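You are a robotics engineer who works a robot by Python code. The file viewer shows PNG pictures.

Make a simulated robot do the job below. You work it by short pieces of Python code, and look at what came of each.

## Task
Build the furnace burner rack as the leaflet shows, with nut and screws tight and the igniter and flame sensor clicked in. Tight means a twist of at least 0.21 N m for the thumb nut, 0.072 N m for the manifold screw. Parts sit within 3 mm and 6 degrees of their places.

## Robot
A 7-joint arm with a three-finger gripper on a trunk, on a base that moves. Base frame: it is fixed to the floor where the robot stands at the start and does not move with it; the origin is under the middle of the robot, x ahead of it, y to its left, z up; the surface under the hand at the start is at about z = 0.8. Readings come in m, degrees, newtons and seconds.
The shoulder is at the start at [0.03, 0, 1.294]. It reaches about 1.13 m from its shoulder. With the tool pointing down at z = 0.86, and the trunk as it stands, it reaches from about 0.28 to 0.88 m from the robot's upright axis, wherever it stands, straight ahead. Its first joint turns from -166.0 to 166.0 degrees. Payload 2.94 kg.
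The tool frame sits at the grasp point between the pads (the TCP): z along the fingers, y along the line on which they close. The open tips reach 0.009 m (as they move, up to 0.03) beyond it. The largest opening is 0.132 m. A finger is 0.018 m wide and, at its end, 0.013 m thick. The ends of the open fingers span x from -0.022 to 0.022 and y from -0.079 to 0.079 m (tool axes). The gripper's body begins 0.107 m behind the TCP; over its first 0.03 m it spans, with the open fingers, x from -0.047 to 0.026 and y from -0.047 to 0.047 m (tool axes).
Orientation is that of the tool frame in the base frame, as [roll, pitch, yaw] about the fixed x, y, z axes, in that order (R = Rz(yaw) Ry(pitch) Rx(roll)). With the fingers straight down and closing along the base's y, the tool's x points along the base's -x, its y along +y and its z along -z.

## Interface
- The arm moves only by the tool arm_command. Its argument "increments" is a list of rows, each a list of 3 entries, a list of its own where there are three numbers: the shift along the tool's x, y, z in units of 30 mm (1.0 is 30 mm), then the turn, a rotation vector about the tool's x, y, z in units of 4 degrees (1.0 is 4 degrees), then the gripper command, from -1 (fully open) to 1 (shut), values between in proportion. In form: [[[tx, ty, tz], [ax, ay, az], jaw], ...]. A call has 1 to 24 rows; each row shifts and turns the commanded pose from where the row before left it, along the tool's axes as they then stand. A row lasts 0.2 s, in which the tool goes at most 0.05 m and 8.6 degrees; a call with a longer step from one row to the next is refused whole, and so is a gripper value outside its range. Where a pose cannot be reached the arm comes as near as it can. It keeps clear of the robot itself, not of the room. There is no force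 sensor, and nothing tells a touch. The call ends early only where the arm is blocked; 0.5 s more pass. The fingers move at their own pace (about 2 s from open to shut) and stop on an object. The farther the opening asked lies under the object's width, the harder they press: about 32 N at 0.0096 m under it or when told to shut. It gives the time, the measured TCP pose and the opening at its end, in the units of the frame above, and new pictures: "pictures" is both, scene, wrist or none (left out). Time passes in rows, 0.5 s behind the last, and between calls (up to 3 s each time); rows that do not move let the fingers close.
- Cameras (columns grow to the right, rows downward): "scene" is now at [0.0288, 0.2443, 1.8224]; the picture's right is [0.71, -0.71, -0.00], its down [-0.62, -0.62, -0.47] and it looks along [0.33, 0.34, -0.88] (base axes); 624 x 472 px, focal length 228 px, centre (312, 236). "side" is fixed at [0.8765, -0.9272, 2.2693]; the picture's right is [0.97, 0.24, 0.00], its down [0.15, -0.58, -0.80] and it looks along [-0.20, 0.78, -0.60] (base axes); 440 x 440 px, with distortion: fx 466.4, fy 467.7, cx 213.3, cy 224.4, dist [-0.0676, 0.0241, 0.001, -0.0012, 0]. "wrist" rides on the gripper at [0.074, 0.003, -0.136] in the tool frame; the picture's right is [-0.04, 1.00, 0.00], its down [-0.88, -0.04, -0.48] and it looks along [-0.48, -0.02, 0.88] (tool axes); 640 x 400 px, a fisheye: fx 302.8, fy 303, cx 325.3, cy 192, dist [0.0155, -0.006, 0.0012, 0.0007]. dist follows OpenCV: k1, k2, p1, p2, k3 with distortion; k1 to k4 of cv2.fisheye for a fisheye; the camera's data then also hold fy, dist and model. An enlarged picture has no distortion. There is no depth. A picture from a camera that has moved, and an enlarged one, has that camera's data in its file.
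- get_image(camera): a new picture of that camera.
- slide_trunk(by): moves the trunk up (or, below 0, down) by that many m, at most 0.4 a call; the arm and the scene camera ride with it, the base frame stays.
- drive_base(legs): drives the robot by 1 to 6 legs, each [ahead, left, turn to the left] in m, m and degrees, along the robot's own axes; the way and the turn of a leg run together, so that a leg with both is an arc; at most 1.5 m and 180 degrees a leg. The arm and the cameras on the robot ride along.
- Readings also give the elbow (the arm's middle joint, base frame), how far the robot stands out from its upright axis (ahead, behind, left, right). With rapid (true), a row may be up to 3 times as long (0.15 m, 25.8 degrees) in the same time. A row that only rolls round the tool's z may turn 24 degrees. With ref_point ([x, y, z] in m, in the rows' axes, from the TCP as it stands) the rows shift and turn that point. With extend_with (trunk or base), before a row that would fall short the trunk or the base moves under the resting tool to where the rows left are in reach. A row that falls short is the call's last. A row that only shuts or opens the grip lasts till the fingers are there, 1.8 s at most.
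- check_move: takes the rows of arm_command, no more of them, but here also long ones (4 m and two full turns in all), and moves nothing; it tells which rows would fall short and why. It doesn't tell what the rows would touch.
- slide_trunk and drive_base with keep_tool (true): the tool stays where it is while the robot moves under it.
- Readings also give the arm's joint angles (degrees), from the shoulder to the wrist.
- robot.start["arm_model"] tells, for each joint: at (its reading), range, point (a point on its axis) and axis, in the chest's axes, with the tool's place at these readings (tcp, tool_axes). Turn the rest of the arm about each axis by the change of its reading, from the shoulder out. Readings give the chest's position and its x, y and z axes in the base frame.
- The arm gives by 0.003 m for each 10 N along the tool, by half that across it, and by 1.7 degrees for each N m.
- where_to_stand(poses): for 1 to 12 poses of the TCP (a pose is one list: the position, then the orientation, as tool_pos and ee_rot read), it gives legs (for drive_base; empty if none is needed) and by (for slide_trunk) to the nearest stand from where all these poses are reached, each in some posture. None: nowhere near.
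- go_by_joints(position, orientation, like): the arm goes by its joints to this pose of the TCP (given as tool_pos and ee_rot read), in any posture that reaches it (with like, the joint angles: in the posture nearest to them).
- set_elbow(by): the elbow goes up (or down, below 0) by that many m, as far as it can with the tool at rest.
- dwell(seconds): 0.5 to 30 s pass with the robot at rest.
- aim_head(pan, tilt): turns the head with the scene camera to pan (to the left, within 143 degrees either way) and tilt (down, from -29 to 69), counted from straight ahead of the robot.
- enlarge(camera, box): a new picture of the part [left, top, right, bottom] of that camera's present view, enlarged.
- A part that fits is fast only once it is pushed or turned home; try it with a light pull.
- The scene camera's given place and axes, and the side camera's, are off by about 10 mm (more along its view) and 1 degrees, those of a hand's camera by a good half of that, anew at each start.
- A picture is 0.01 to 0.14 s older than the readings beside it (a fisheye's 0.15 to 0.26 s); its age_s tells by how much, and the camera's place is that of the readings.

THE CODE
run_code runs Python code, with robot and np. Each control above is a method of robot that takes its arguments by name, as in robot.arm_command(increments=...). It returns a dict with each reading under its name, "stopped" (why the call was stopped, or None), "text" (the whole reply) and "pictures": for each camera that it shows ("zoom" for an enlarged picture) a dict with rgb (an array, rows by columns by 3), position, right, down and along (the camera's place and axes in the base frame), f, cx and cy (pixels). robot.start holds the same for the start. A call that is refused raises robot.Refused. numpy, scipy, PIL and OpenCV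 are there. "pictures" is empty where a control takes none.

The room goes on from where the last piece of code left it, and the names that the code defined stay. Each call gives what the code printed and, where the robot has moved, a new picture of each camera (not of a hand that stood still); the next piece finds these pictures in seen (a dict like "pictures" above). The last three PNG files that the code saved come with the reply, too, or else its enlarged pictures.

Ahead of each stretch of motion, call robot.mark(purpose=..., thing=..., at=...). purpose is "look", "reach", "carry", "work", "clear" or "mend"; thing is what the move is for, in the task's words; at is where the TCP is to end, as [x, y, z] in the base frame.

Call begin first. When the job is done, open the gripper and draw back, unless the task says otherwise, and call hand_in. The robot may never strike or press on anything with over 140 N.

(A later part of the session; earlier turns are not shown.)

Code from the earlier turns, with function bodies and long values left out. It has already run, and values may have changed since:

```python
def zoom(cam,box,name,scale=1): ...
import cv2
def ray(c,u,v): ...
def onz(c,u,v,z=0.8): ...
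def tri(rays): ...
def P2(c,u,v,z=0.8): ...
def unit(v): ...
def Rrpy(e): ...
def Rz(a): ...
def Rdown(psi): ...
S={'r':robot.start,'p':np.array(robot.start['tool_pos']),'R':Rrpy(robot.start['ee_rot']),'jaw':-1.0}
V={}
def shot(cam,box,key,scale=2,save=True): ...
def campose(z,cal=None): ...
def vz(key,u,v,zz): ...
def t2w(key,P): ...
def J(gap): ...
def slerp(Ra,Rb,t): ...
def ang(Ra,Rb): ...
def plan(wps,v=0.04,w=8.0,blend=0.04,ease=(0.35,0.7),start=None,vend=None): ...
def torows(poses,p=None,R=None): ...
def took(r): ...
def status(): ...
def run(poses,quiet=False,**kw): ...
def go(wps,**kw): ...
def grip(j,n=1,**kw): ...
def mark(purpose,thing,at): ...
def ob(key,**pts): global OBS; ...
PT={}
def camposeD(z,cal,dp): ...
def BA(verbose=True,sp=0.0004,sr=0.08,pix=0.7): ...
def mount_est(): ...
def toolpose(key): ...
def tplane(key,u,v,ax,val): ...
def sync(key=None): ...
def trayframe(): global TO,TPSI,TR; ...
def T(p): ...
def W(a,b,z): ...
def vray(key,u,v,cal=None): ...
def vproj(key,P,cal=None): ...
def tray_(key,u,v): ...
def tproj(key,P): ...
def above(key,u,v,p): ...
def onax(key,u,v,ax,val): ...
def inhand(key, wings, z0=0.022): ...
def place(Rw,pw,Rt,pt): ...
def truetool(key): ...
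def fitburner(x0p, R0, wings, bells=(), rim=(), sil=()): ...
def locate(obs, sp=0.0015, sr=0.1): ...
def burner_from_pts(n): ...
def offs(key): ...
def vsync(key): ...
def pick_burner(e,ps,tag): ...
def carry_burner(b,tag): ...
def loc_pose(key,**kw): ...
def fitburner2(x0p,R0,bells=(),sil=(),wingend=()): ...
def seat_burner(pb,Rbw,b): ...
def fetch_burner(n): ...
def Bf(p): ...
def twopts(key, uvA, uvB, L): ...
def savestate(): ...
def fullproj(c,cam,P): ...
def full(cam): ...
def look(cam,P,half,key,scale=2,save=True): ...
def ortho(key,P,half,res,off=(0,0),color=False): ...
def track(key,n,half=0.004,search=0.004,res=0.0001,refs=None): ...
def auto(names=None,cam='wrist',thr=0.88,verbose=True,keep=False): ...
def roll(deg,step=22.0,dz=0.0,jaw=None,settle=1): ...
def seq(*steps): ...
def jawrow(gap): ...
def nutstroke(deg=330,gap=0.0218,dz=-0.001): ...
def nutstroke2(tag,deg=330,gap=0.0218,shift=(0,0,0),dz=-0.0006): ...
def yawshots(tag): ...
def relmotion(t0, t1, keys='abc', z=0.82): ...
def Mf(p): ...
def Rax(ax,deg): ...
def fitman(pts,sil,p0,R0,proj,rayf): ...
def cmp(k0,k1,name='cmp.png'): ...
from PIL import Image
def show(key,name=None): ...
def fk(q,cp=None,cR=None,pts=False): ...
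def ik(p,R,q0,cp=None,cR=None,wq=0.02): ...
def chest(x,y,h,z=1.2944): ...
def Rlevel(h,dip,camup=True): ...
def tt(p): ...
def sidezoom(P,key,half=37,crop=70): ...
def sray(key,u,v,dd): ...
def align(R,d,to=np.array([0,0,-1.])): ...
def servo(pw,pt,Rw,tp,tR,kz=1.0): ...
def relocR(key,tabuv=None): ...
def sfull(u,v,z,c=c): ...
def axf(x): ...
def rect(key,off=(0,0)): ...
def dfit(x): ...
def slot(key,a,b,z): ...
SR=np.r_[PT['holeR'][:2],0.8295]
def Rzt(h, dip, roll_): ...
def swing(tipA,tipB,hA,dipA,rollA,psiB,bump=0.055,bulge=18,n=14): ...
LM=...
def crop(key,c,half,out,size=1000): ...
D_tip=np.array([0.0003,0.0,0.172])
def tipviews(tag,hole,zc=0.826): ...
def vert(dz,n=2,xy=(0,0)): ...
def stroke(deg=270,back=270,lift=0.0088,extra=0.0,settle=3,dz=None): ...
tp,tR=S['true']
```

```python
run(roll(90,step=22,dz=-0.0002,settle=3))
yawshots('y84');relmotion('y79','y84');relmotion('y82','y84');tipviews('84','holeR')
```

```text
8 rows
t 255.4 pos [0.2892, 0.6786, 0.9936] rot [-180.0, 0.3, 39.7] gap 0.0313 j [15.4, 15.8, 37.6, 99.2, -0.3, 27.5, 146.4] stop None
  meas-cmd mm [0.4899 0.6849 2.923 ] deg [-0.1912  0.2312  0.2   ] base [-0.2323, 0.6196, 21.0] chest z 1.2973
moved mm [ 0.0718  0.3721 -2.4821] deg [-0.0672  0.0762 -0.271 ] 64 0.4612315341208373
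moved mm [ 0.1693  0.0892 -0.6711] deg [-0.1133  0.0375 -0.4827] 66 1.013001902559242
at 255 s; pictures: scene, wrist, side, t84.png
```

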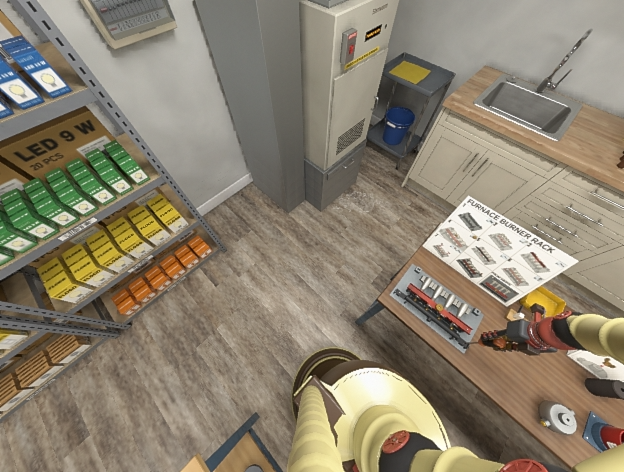

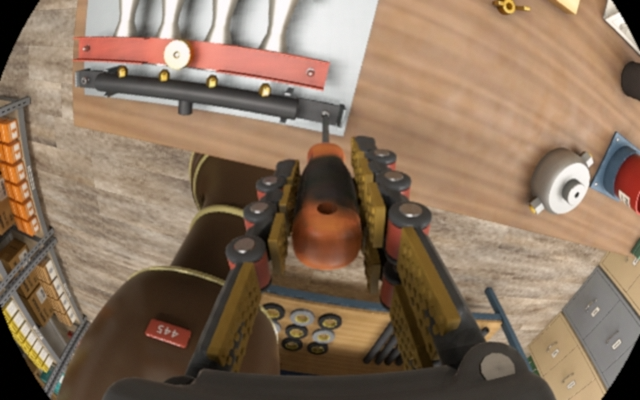

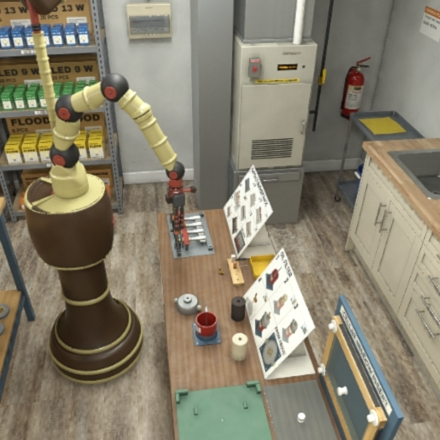

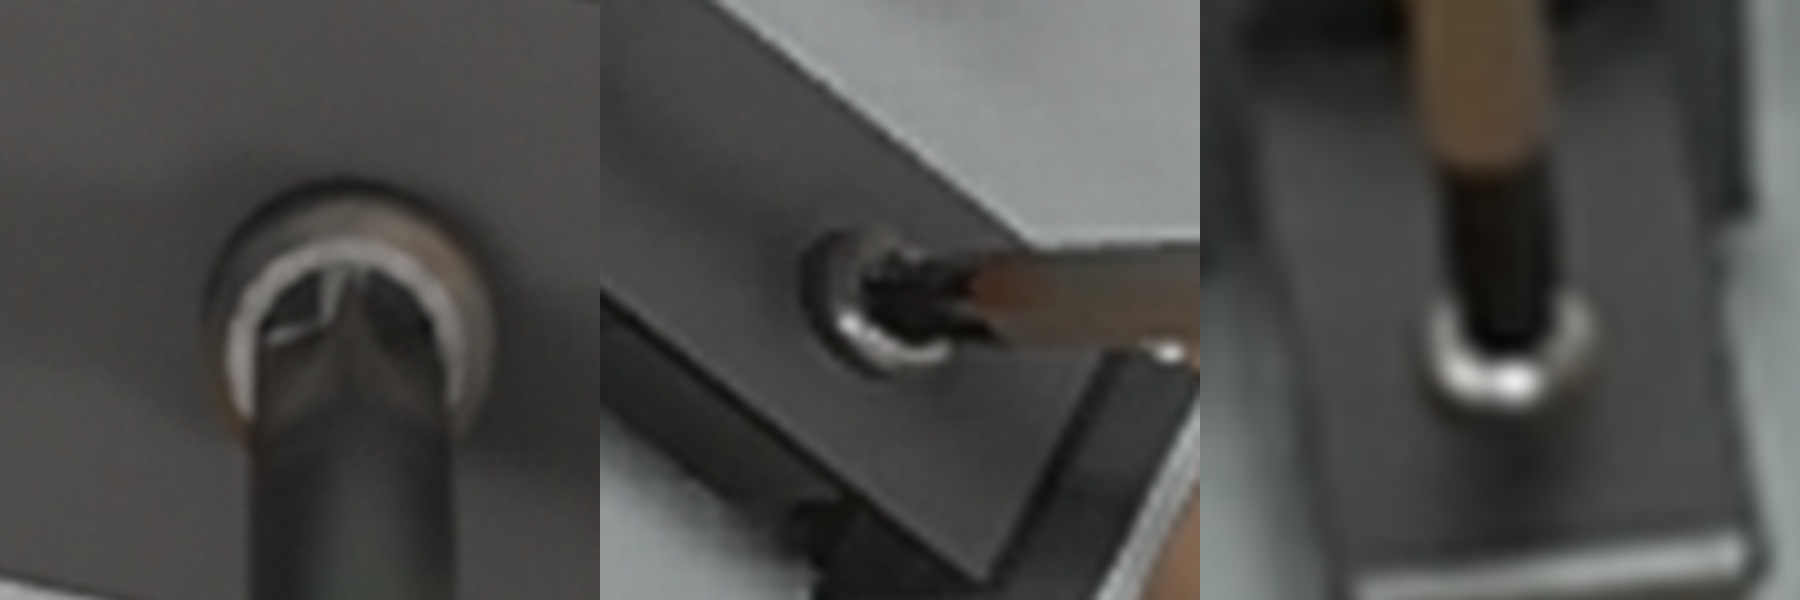

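```python
run(seq(lambda:vert(0.0093),lambda:roll(-270,step=23.7,settle=0),lambda:vert(-0.0093,n=3),lambda:roll(135,step=20,dz=-0.0003,settle=4)))
auto(LM,thr=0.85);tp,tR=S['true'];print('tip',T(tp+tR@D_tip))
tipviews('85','holeR');look('wrist',S['p']+S['R']@[0,0,0.0],90,'w85_h')
```

```text
30 rows
t 262.2 pos [0.2887, 0.6789, 0.9939] rot [180.0, 0.1, 174.8] gap 0.0313 j [15.6, 15.2, 38.4, 99.1, 0.1, 27.1, 10.5] stop None
  meas-cmd mm [-0.0101  0.9849  3.523 ] deg [-0.0093 -0.0996  0.3   ] base [-0.2323, 0.6196, 21.0] chest z 1.2967
tracked [('FR', 0.6), ('BL', 1.7), ('sockL', 2.7), ('pinL', 1.6), ('wing', 0.2), ('rivet2', 0.8)]
true-cmd [0.4483 1.2001 3.9314] [-0.095   0.0082  0.3233]
  true TCP in tray [-0.0417 -0.1479  0.9943]
tip [-0.0421 -0.148   0.8223]
at 262 s; pictures: scene, wrist, side, t85.png, w85_h.png
```

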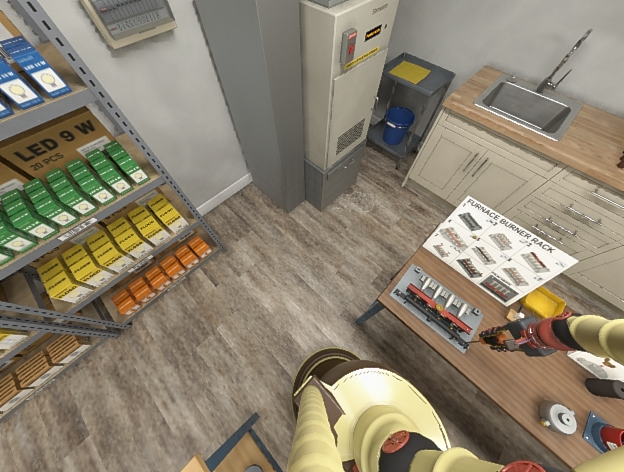

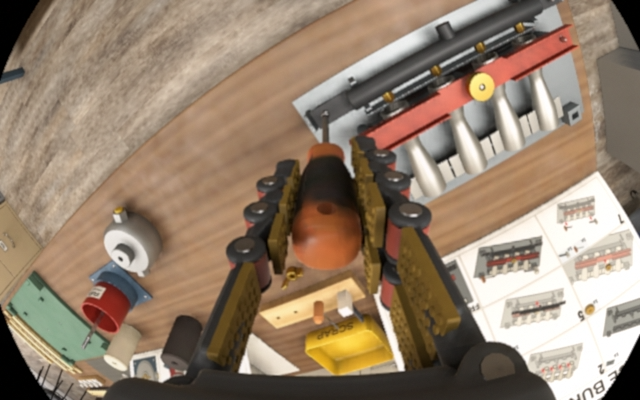

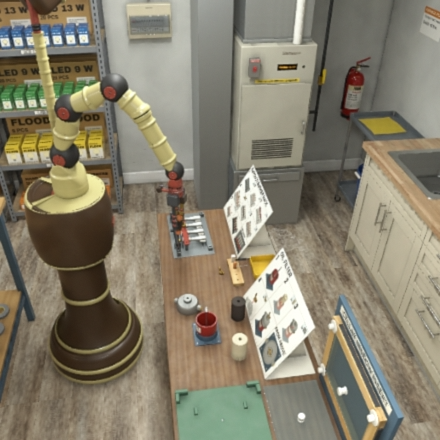

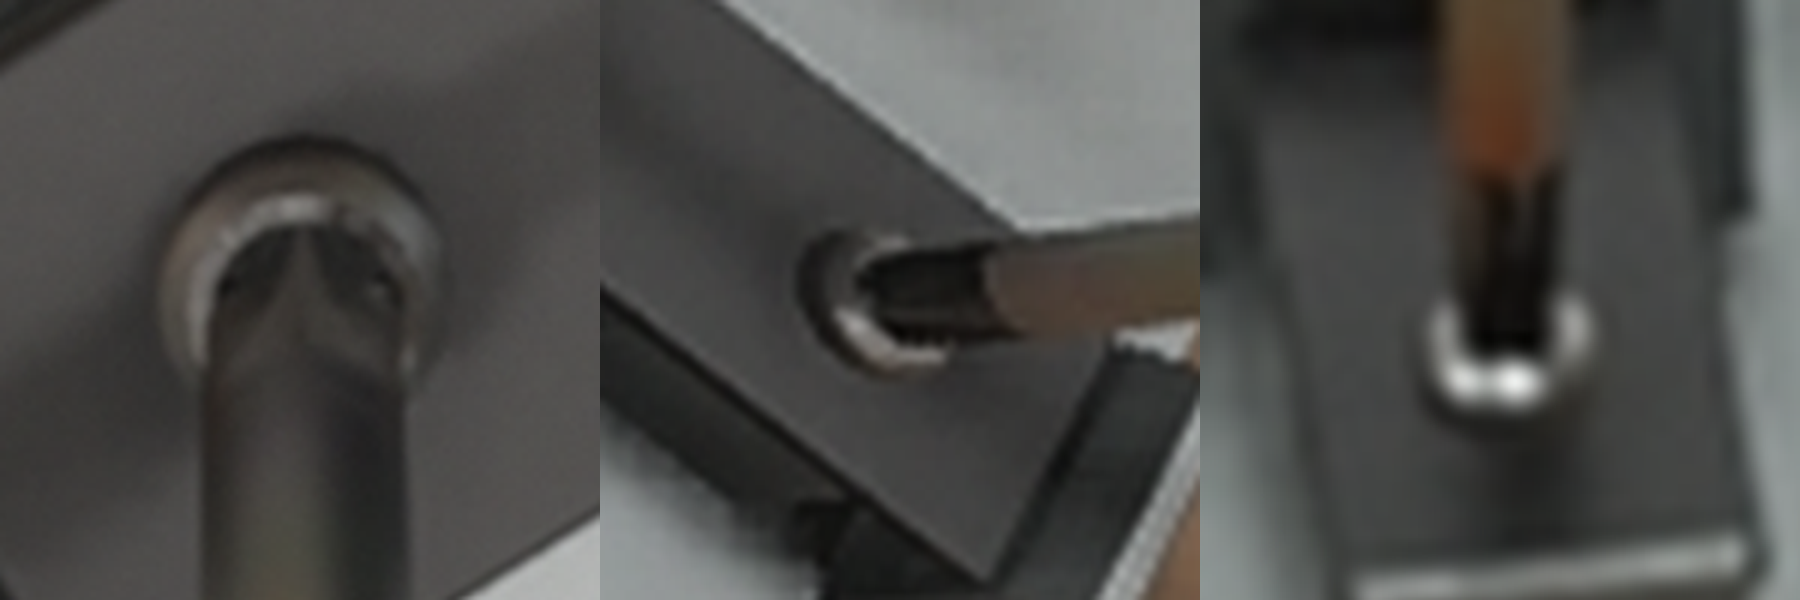

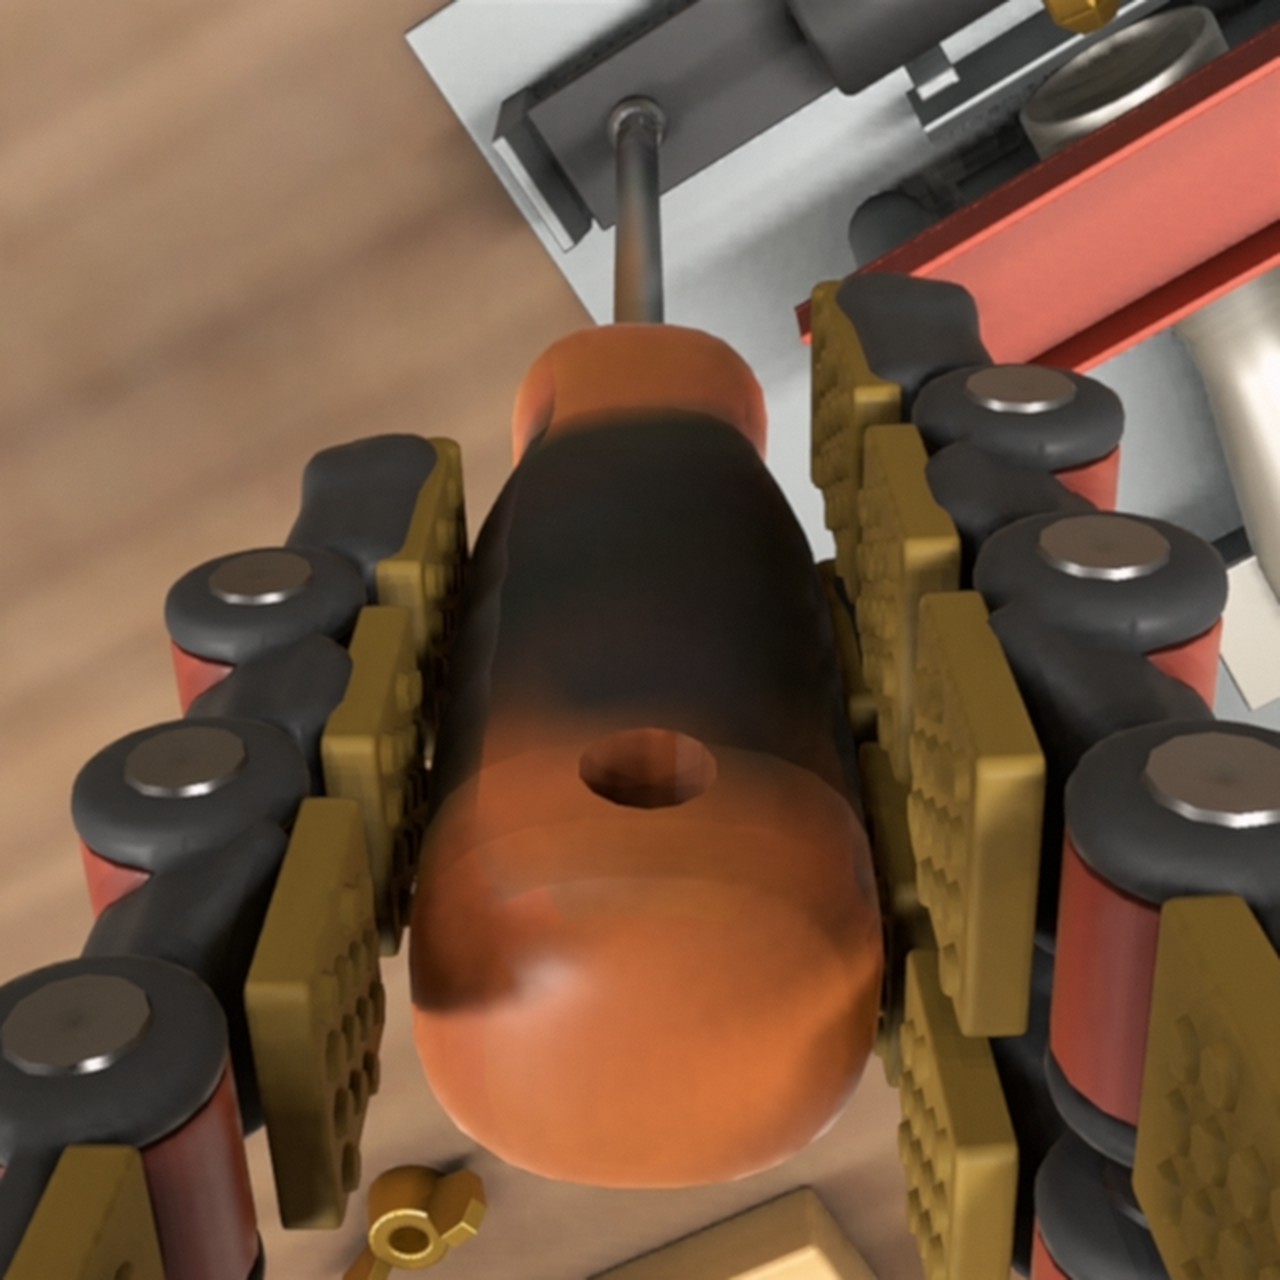

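```python
def enh(key,c,h=55,size=600,g=0.6):
    z=V[key];im=Image.fromarray(z['rgb']);im=im.resize((im.width*2,im.height*2),Image.LANCZOS)
    a=np.asarray(im.crop((c[0]-h,c[1]-h,c[0]+h,c[1]+h)).resize((size,size),Image.LANCZOS)).astype(float)
    lo,hi=np.percentile(a,0.5),np.percentile(a,93);return (np.clip((a-lo)/(hi*1.2-lo),0,1)**g*255).astype(np.uint8)
def avgshot(key,P,n=8):
    A=[look('wrist',P,54,key,save=False)['rgb'].astype(float) for i in range(n)];print('frame noise',np.std(A[0]-A[-1]));V[key]['rgb']=np.mean(A,0).round().astype(np.uint8)
avgshot('w85',np.r_[PT['holeR'][:2],0.826])
cc=lambda k,z:vproj(k,np.r_[PT['holeR'][:2],z]).round().astype(int)
Image.fromarray(np.hstack([enh('w76',cc('w76',0.829)),enh('w83',cc('w83',0.826)),enh('w85',cc('w85',0.8255))])).save('c1.png')
def headv(tag,hole='holeR'):
    z=V['d'+tag];g=cv2.resize(cv2.cvtColor(z['rgb'],cv2.COLOR_RGB2GRAY).astype(np.float32),(3520,3520),interpolation=cv2.INTER_CUBIC);o=z['off']
    w=g[o[1]+600:o[1]+668,o[0]+665:o[0]+725];w=np.clip(w-170,0,None);return (w.sum(1)@np.arange(68))/w.sum()/7.6
print({t:round(headv(t),2) for t in ['81','82','83','84','85']})
```

```text
frame noise 3.029553793595398
{'81': np.float64(5.19), '82': np.float64(5.83), '83': np.float64(6.34), '84': np.float64(6.49), '85': np.float64(6.58)}
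at 262 s; pictures: c1.png
```

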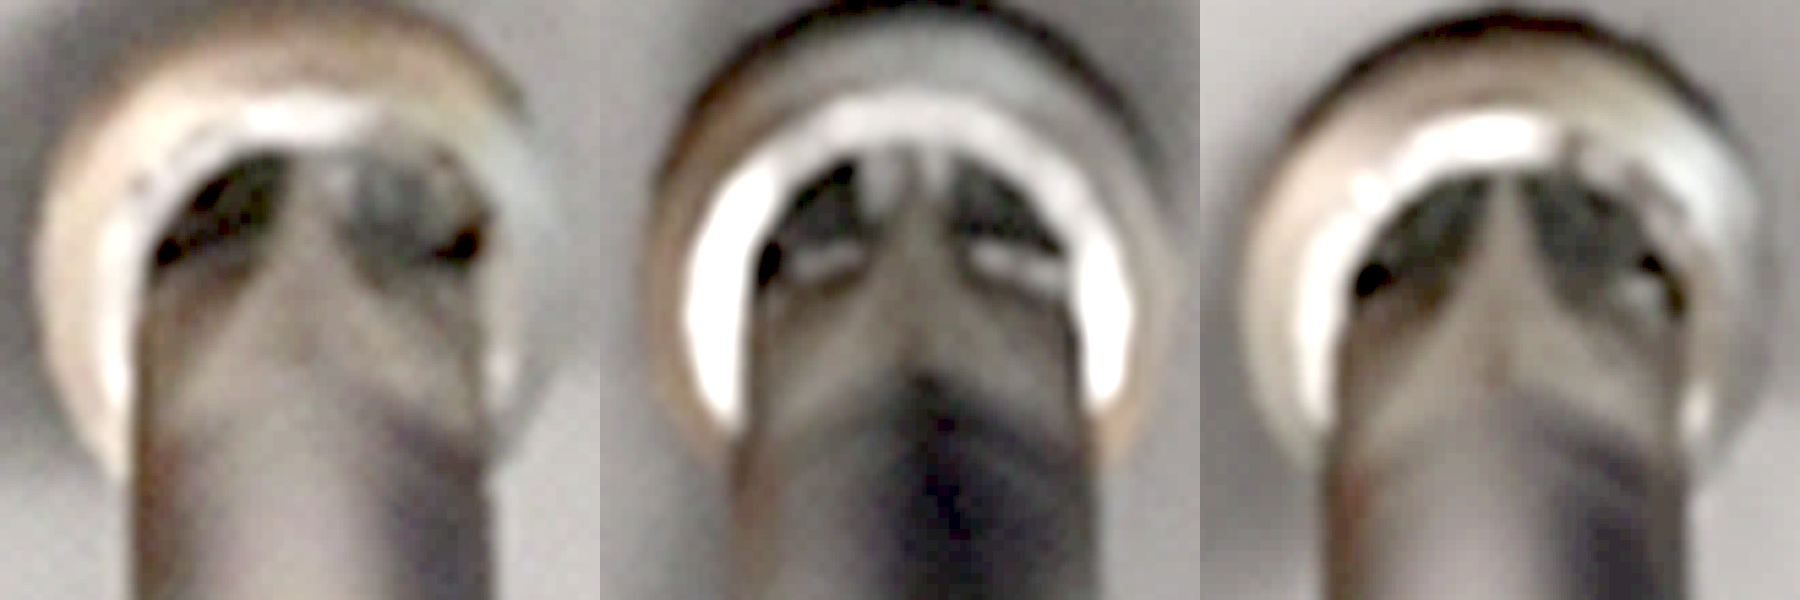

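```python
def state(tag,hole='holeR',zc=0.8255):
    auto(LM,thr=0.85,verbose=False);tp,tR=S['true'];print('tip',T(tp+tR@D_tip))
    tipviews(tag,hole);avgshot('w'+tag,np.r_[PT[hole][:2],0.826],n=6)
    c=vproj('w'+tag,np.r_[PT[hole][:2],zc]).round().astype(int)
    t=Image.open('t'+tag+'.png');t.paste(Image.fromarray(enh('w'+tag,c,h=60)),(0,0));t.save('t'+tag+'.png')
    k='w'+tag+'_h';shot('wrist',[275,160,381,266],k,save=False)
    if hole=='holeR':print('head v',headv(tag))
def handle_shift(t0,t1):
    g=[cv2.cvtColor(V['w'+t+'_h']['rgb'],cv2.COLOR_RGB2GRAY).astype(np.float32) for t in (t0,t1)]
    out=[]
    for x in g:
        w=x[230:350,240:400];m=w<(np.percentile(w,10)+np.percentile(w,70))/2;n,l,st,cen=cv2.connectedComponentsWithStats(m.astype(np.uint8));i=1+st[1:,4].argmax();out.append(cen[i])
    print('hang hole px',out)
shot('wrist',[275,160,381,266],'w85_h',save=False)
run(seq(lambda:vert(-0.001,n=1),lambda:roll(40,step=10,dz=-0.0001,settle=5)))
state('86')
Image.fromarray(np.hstack([V['w85_h']['rgb'],V['w86_h']['rgb']])).save('c1.png')
```

```text
11 rows
t 264.5 pos [0.2891, 0.6794, 0.9938] rot [-179.7, 0.1, 134.9] gap 0.0313 j [15.4, 15.4, 38.3, 98.8, -0.4, 27.4, 51.2] stop None
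  meas-cmd mm [0.3899 1.4849 4.523 ] deg [-0.2821  0.1429  0.3997] base [-0.2323, 0.6196, 21.0] chest z 1.2967
true-cmd [0.2609 1.6631 4.9541] [-0.2165  0.1262  0.2979]
  true TCP in tray [-0.0417 -0.1474  0.9942]
tip [-0.0424 -0.1475  0.8222]
frame noise 2.07463259108366
head v 6.664994348344305
at 265 s; pictures: scene, wrist, side, t86.png, c1.png
```

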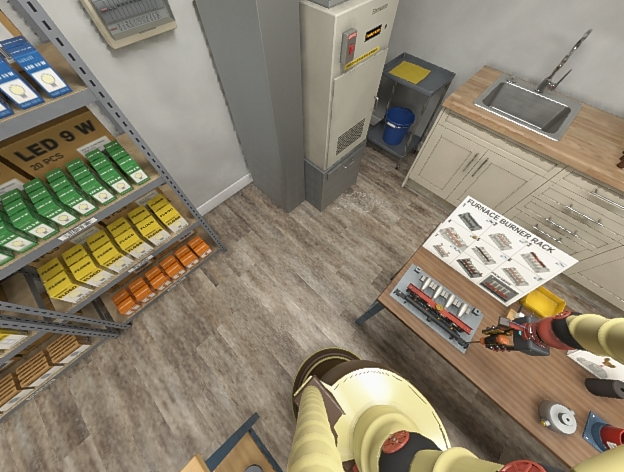

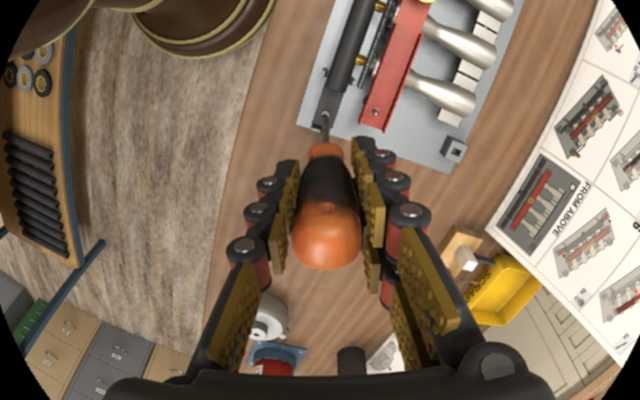

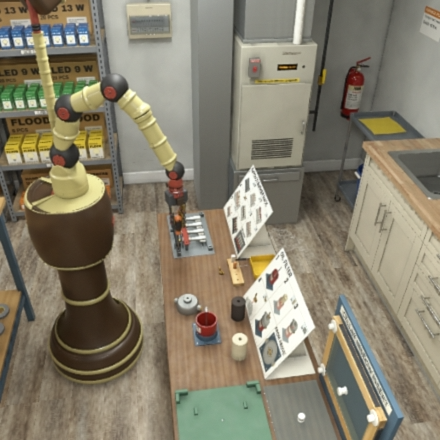

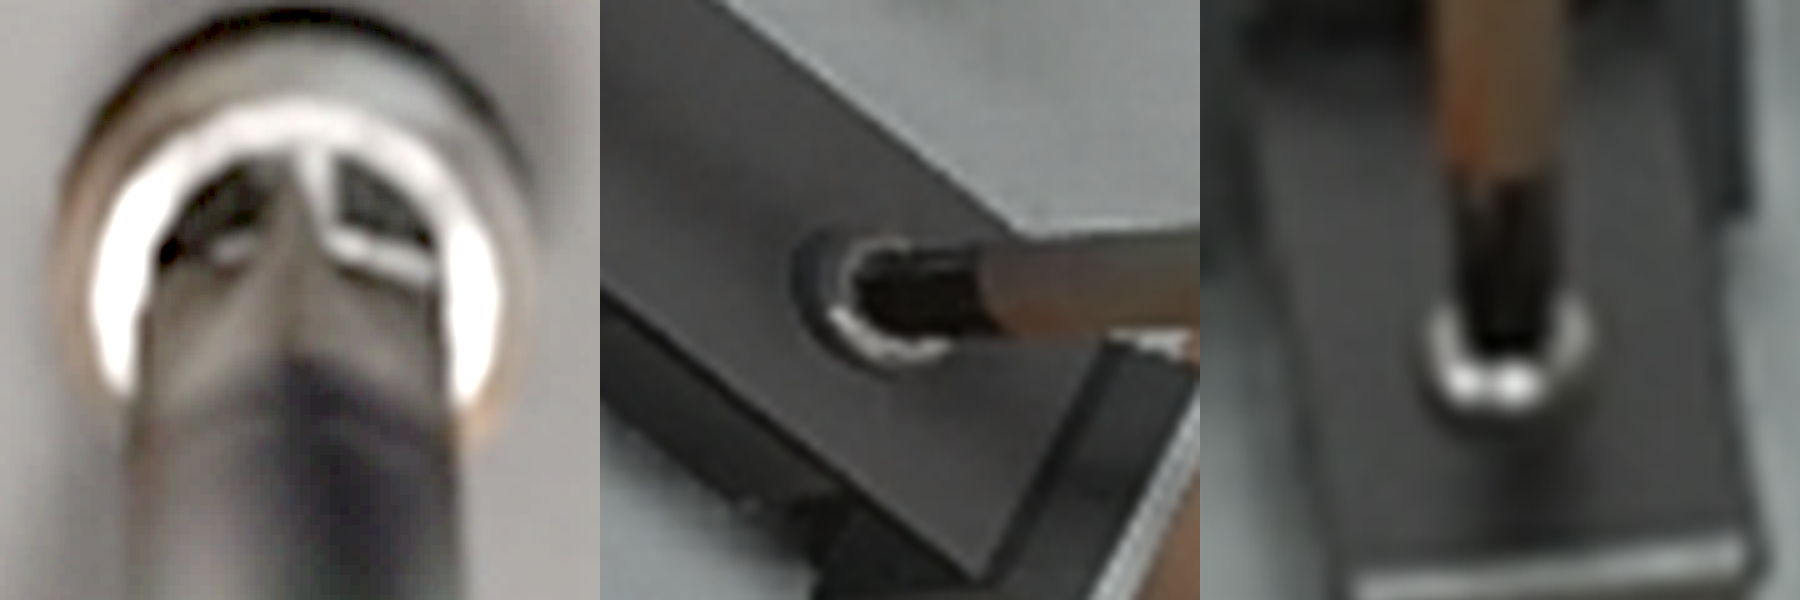

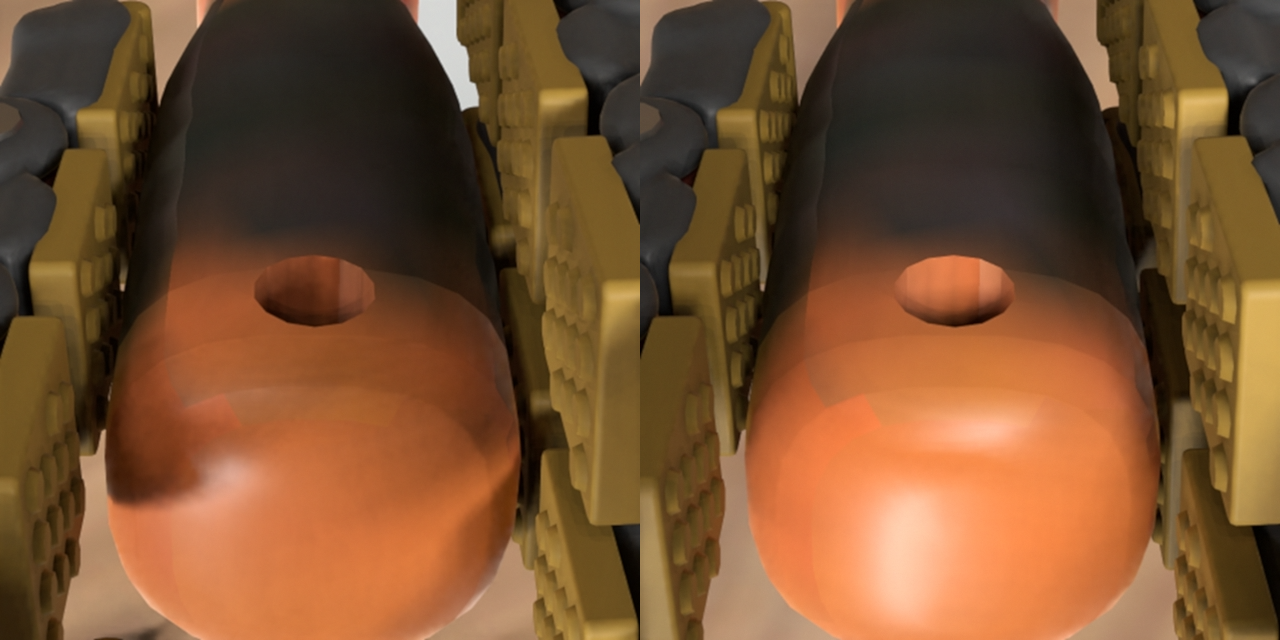

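```python
run(roll(95,step=16,dz=-0.0001,settle=5))
state('87');yawshots('y87');relmotion('y84','y87')
Image.fromarray(np.hstack([V['w86_h']['rgb'],V['w87_h']['rgb']])).save('c1.png')
```

```text
12 rows
t 267.0 pos [0.2889, 0.6794, 0.9936] rot [179.8, 0.3, 39.4] gap 0.0313 j [15.4, 15.4, 38.3, 98.7, -0.2, 27.6, 146.4] stop None
  meas-cmd mm [0.1899 1.4849 4.423 ] deg [-0.3451  0.1046 -0.0995] base [-0.2323, 0.6196, 21.0] chest z 1.2967
true-cmd [0.5892 1.586  4.6267] [-0.1098  0.1956 -0.0993]
  true TCP in tray [-0.0414 -0.1476  0.9938]
tip [-0.0418 -0.1476  0.8218]
frame noise 2.5246013905350106
head v 6.985587713661528
moved mm [-0.2129 -0.0554 -0.5936] deg [ 0.0849 -0.0411 -0.1315] 67 0.4082911766427333
at 267 s; pictures: scene, wrist, side, t87.png, c1.png
```

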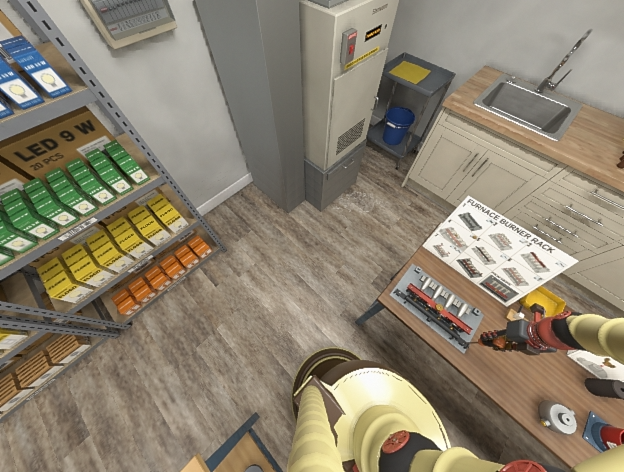

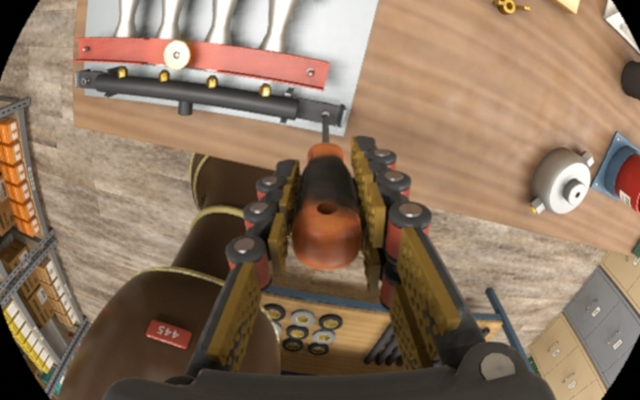

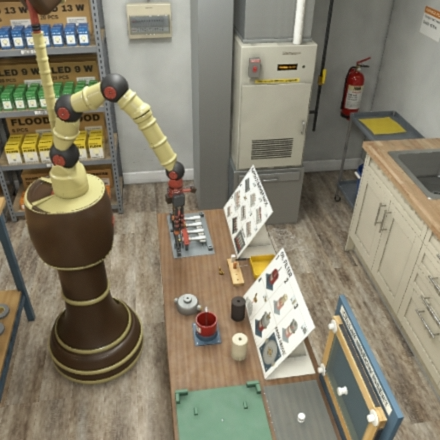

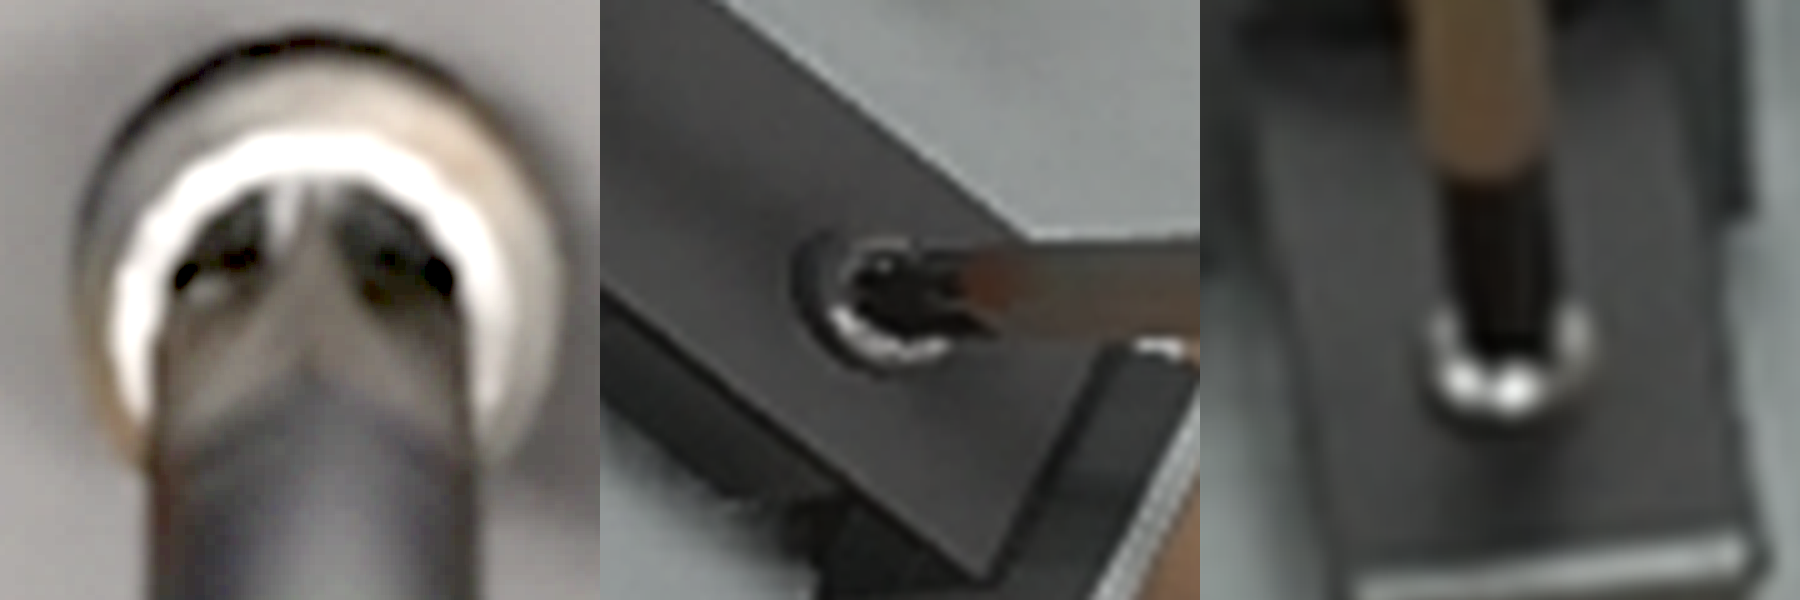

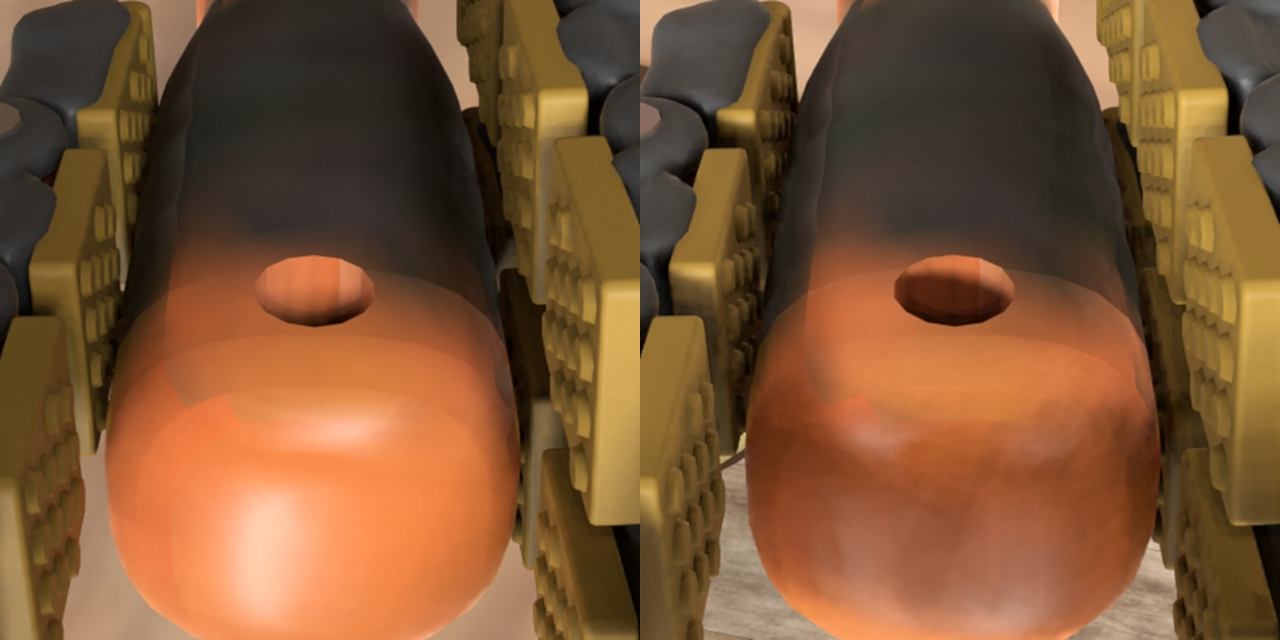

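```python
run(seq(lambda:vert(0.0102),lambda:roll(-270,step=23.7,settle=0),lambda:vert(-0.0102,n=3),lambda:roll(130,step=18,dz=-0.0003,settle=4)))
state('88')
Image.fromarray(np.hstack([V['w87_h']['rgb'],V['w88_h']['rgb']])).save('c1.png')
```

```text
31 rows
t 273.9 pos [0.2896, 0.6802, 0.9945] rot [-179.8, 0.3, -179.0] gap 0.0313 j [15.3, 14.9, 39.0, 98.6, -0.4, 27.0, 5.2] stop None
  meas-cmd mm [0.8899 2.2849 5.623 ] deg [-0.1987 -0.3009  1.4995] base [-0.2323, 0.6196, 21.0] chest z 1.2959
true-cmd [1.0013 1.7778 4.7187] [-0.2403 -0.1975  1.3754]
  true TCP in tray [-0.041  -0.1476  0.9936]
tip [-0.041  -0.1484  0.8216]
frame noise 3.8217145319934445
head v 7.371629369634283
at 274 s; pictures: scene, wrist, side, t88.png, c1.png
```

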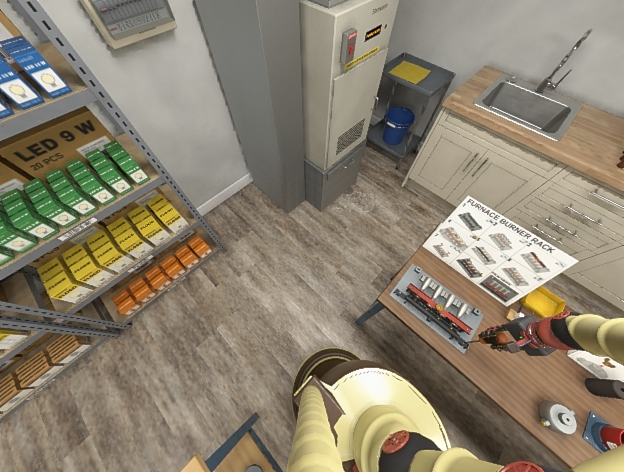

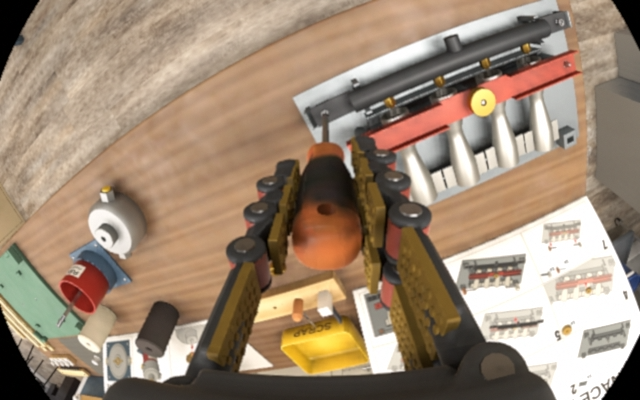

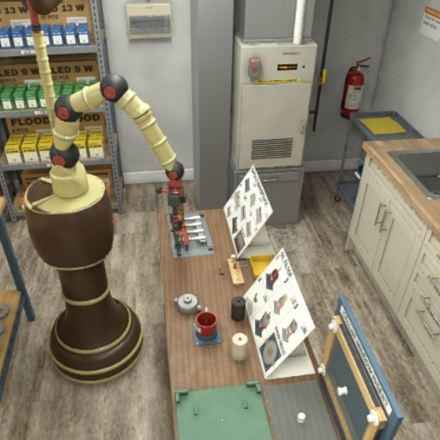

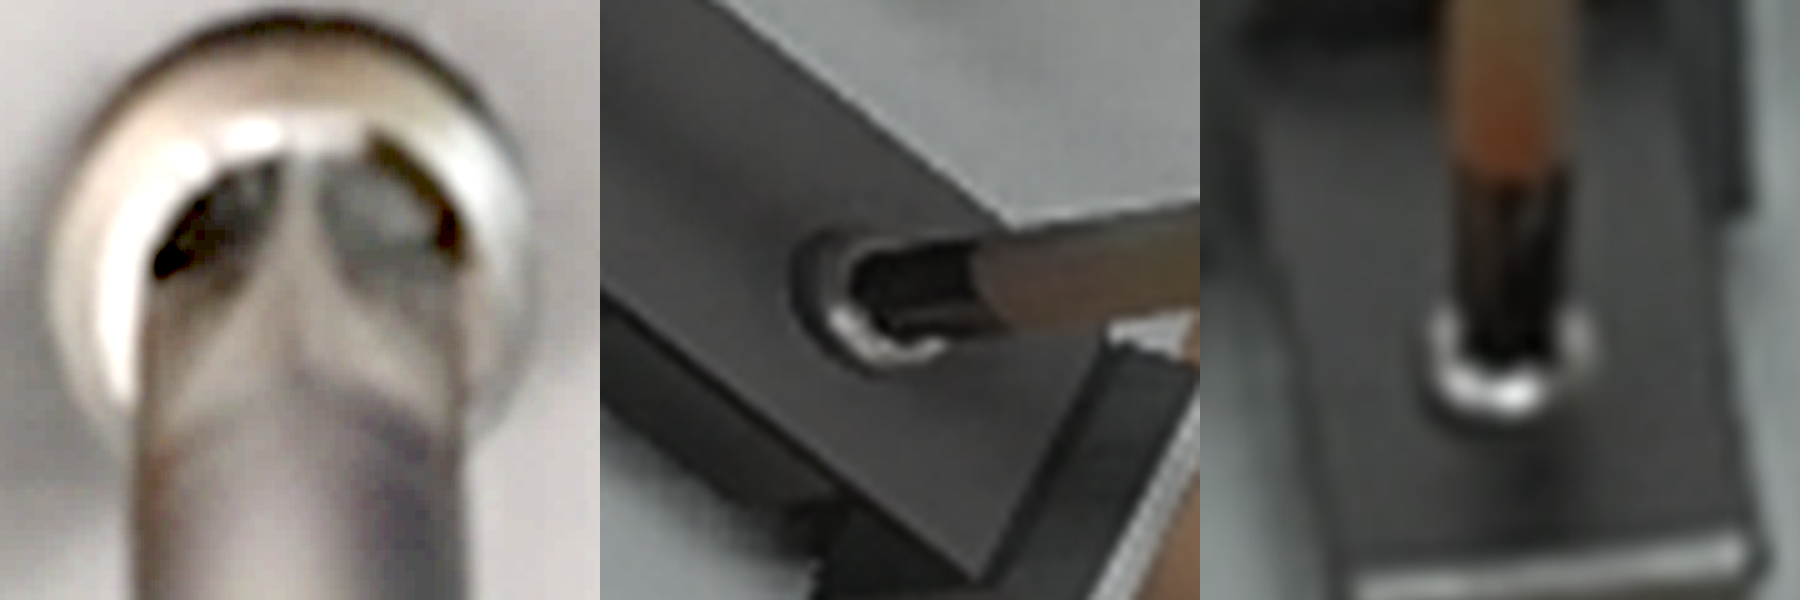

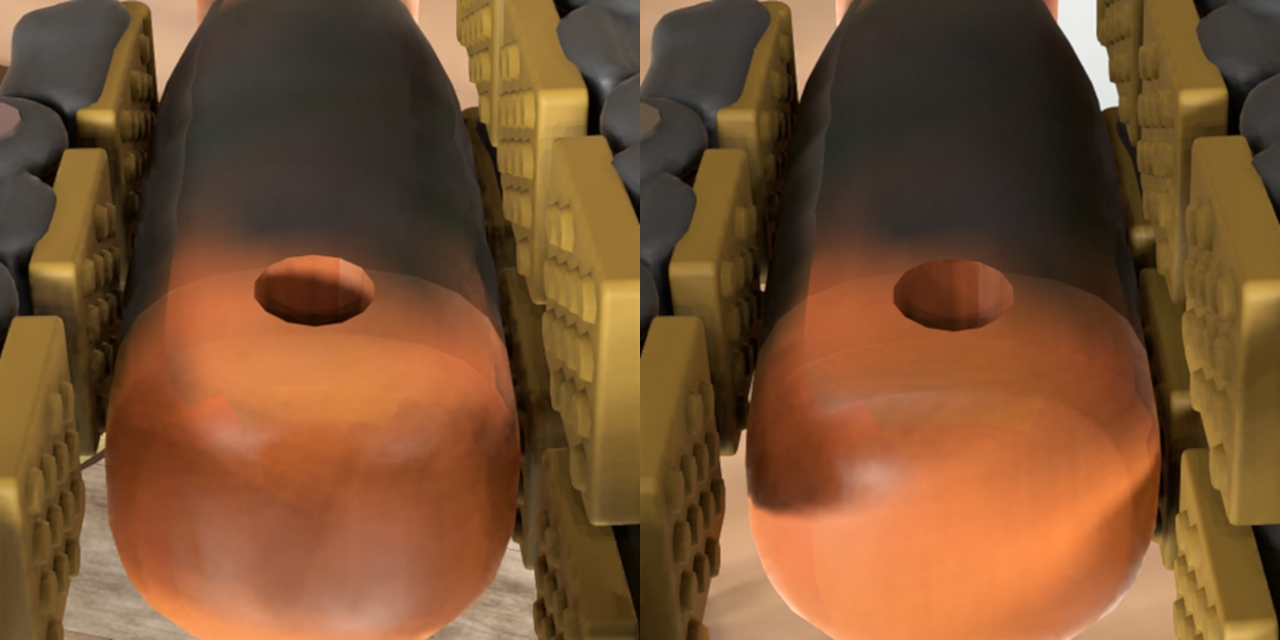

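```python
print([ (j['range']) for j in robot.start['arm_model']['joints']] if 'joints' in robot.start['arm_model'] else robot.start['arm_model'])
RL=Rdown(22.5);hl=PT['holeL']
pH=np.r_[hl[:2],0.8405]-RL@D_tip
p0=S['p'].copy();R0=S['R']@Rz(-1.4)
P=[(p0+[0,0,0.001],R0,S['jaw']),(p0+[0,0,0.006],R0,S['jaw']),(p0+[0,0,0.016],R0,S['jaw'])]
P+=plan([(p0+[0,0,0.056],R0,None),(pH+[0,0,0.033],RL,None),(pH,RL,None)],v=0.035,w=6,blend=0.028,start=P[-1],ease=(0.4,0.7))
P+=[P[-1]]*4
print(len(P));
for q,Q,j in P: print(np.round(T(q+Q@D_tip),4))
print(robot.check_move(increments=torows(P))['text'][:400])
```

```text
{'at': [-12.63, 11.9, 27.31, 103.27, 0.0, 37.32, 12.63], 'range': [[-164.0, 164.0], [-84.0, 118.0], [-26.0, 95.0], [2.0, 147.0], [-164.0, 164.0], [-115.0, 115.0], [-172.0, 172.0]], 'point': [[0.0253, -0.0021, -0.1768], [0.0245, -0.0024, 0.0012], [0.0686, 0.0073, 0.2202], [0.2373, 0.045, 0.3679], [0.3483, 0.0699, 0.289], [0.5161, 0.1077, 0.0671], [0.5166, 0.1079, -0.0029]], 'axis': [[0.0042, 0.0018, -1.0], [-0.2186, 0.9758, 0.0009], [-0.2186, 0.9758, 0.0009], [-0.2186, 0.9758, 0.0009], [0.5977, 0.1346, -0.7904], [-0.2186, 0.9758, 0.0009], [0.0076, 0.0026, -1.0]], 'slides': [False, False, False, False, False, False, False], 'tcp': [0.5181, 0.1084, -0.2008], 'tool_axes': [[-1.0, 0.0001, -0.0076], [0.0001, 1.0, 0.0026], [0.0076, 0.0026, -1.0]]}
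19
[-0.0429 -0.1487  0.8179]
[-0.0429 -0.1487  0.8229]
[-0.0429 -0.1487  0.8329]
[-0.0429 -0.1487  0.8467]
[-0.0429 -0.141   0.8683]
[-0.0427 -0.1073  0.873 ]
[-0.0426 -0.0727  0.873 ]
[-0.0425 -0.0381  0.8731]
[-0.0424 -0.0036  0.8732]
[-0.0422  0.031   0.8733]
[-0.0421  0.0655  0.8733]
[-0.042   0.1001  0.8734]
[-0.0418  0.1345  0.8718]
[-0.0418  0.1476  0.8543]
[-0.0418  0.1476  0.8405]
[-0.0418  0.1476  0.8405]
[-0.0418  0.1476  0.8405]
[-0.0418  0.1476  0.8405]
[-0.0418  0.1476  0.8405]
every row is in reach
at 274 s; pictures: scene, wrist, side
```

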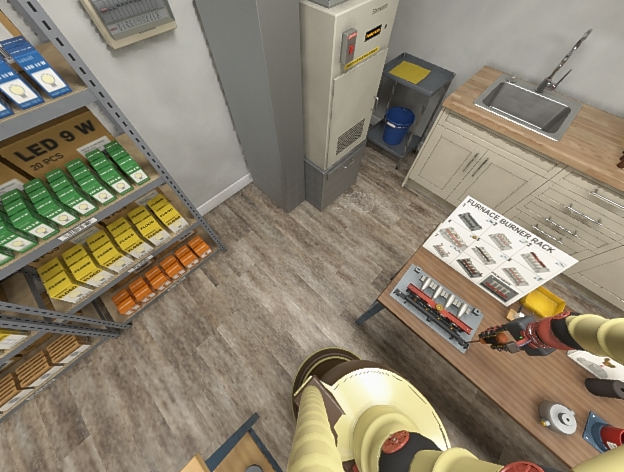

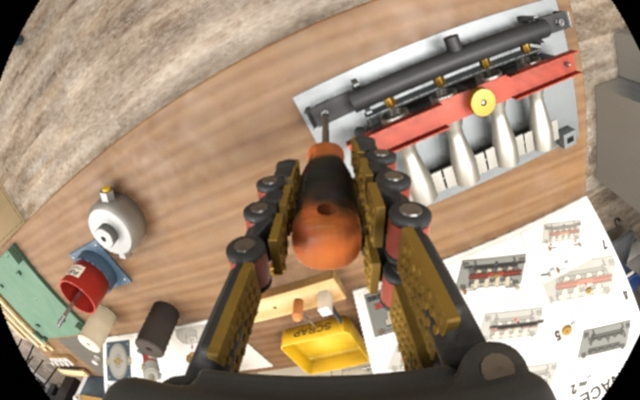

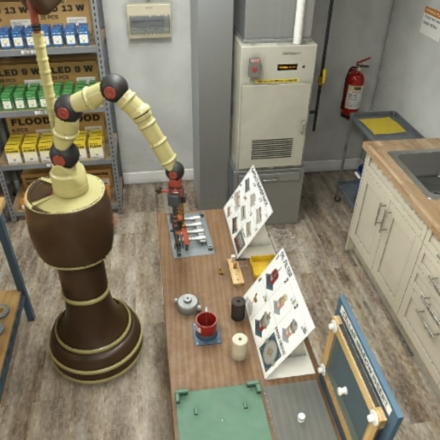

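```python
mark('carry','screwdriver to the left manifold screw',pH)
run(P)
auto(LM,thr=0.85);tp,tR=S['true'];print('tip',T(tp+tR@D_tip),'hole',T(hl))
look('wrist',np.r_[hl[:2],0.832],54,'wL0');look('scene',np.r_[hl[:2],0.84],52,'sL0');sidezoom(hl+[0,0,0.045],'dL0')
print(vproj('wL0',tp+tR@D_tip),vproj('wL0',np.r_[hl[:2],0.8295]))
print(vproj('sL0',tp+tR@D_tip),vproj('sL0',np.r_[hl[:2],0.8295]))
```

```text
19 rows
t 278.3 pos [0.1622, 0.9478, 1.0123] rot [-180.0, -0.3, -157.3] gap 0.0313 j [-19.8, 11.9, 38.7, 100.8, 0.2, 28.5, 18.1] stop None
  meas-cmd mm [-2.3188  0.7694 -0.2   ] deg [-0.1153  0.277   0.2   ] base [-0.2323, 0.6196, 21.0] chest z 1.2975
tracked [('FL', 0.4), ('FR', 1.0), ('BR', 0.5), ('sockR', 2.9), ('pinR', 0.5), ('stud', 0.3), ('wing', 1.0), ('sockR1', 0.6), ('sockR3', 1.6), ('sockR4', 0.7)]
true-cmd [-1.7281 -0.0728 -1.2376] [-0.1556  0.2036  0.1574]
  true TCP in tray [-0.0431  0.1483  1.0113]
tip [-0.0441  0.1481  0.8393] hole [-0.0418  0.1476  0.8187]
[655.112  678.2777] [651.8767 678.2496]
[623.9677 476.1438] [619.0963 479.0414]
at 278 s; pictures: scene, wrist, side, wL0.png, sL0.png, dL0.png
```

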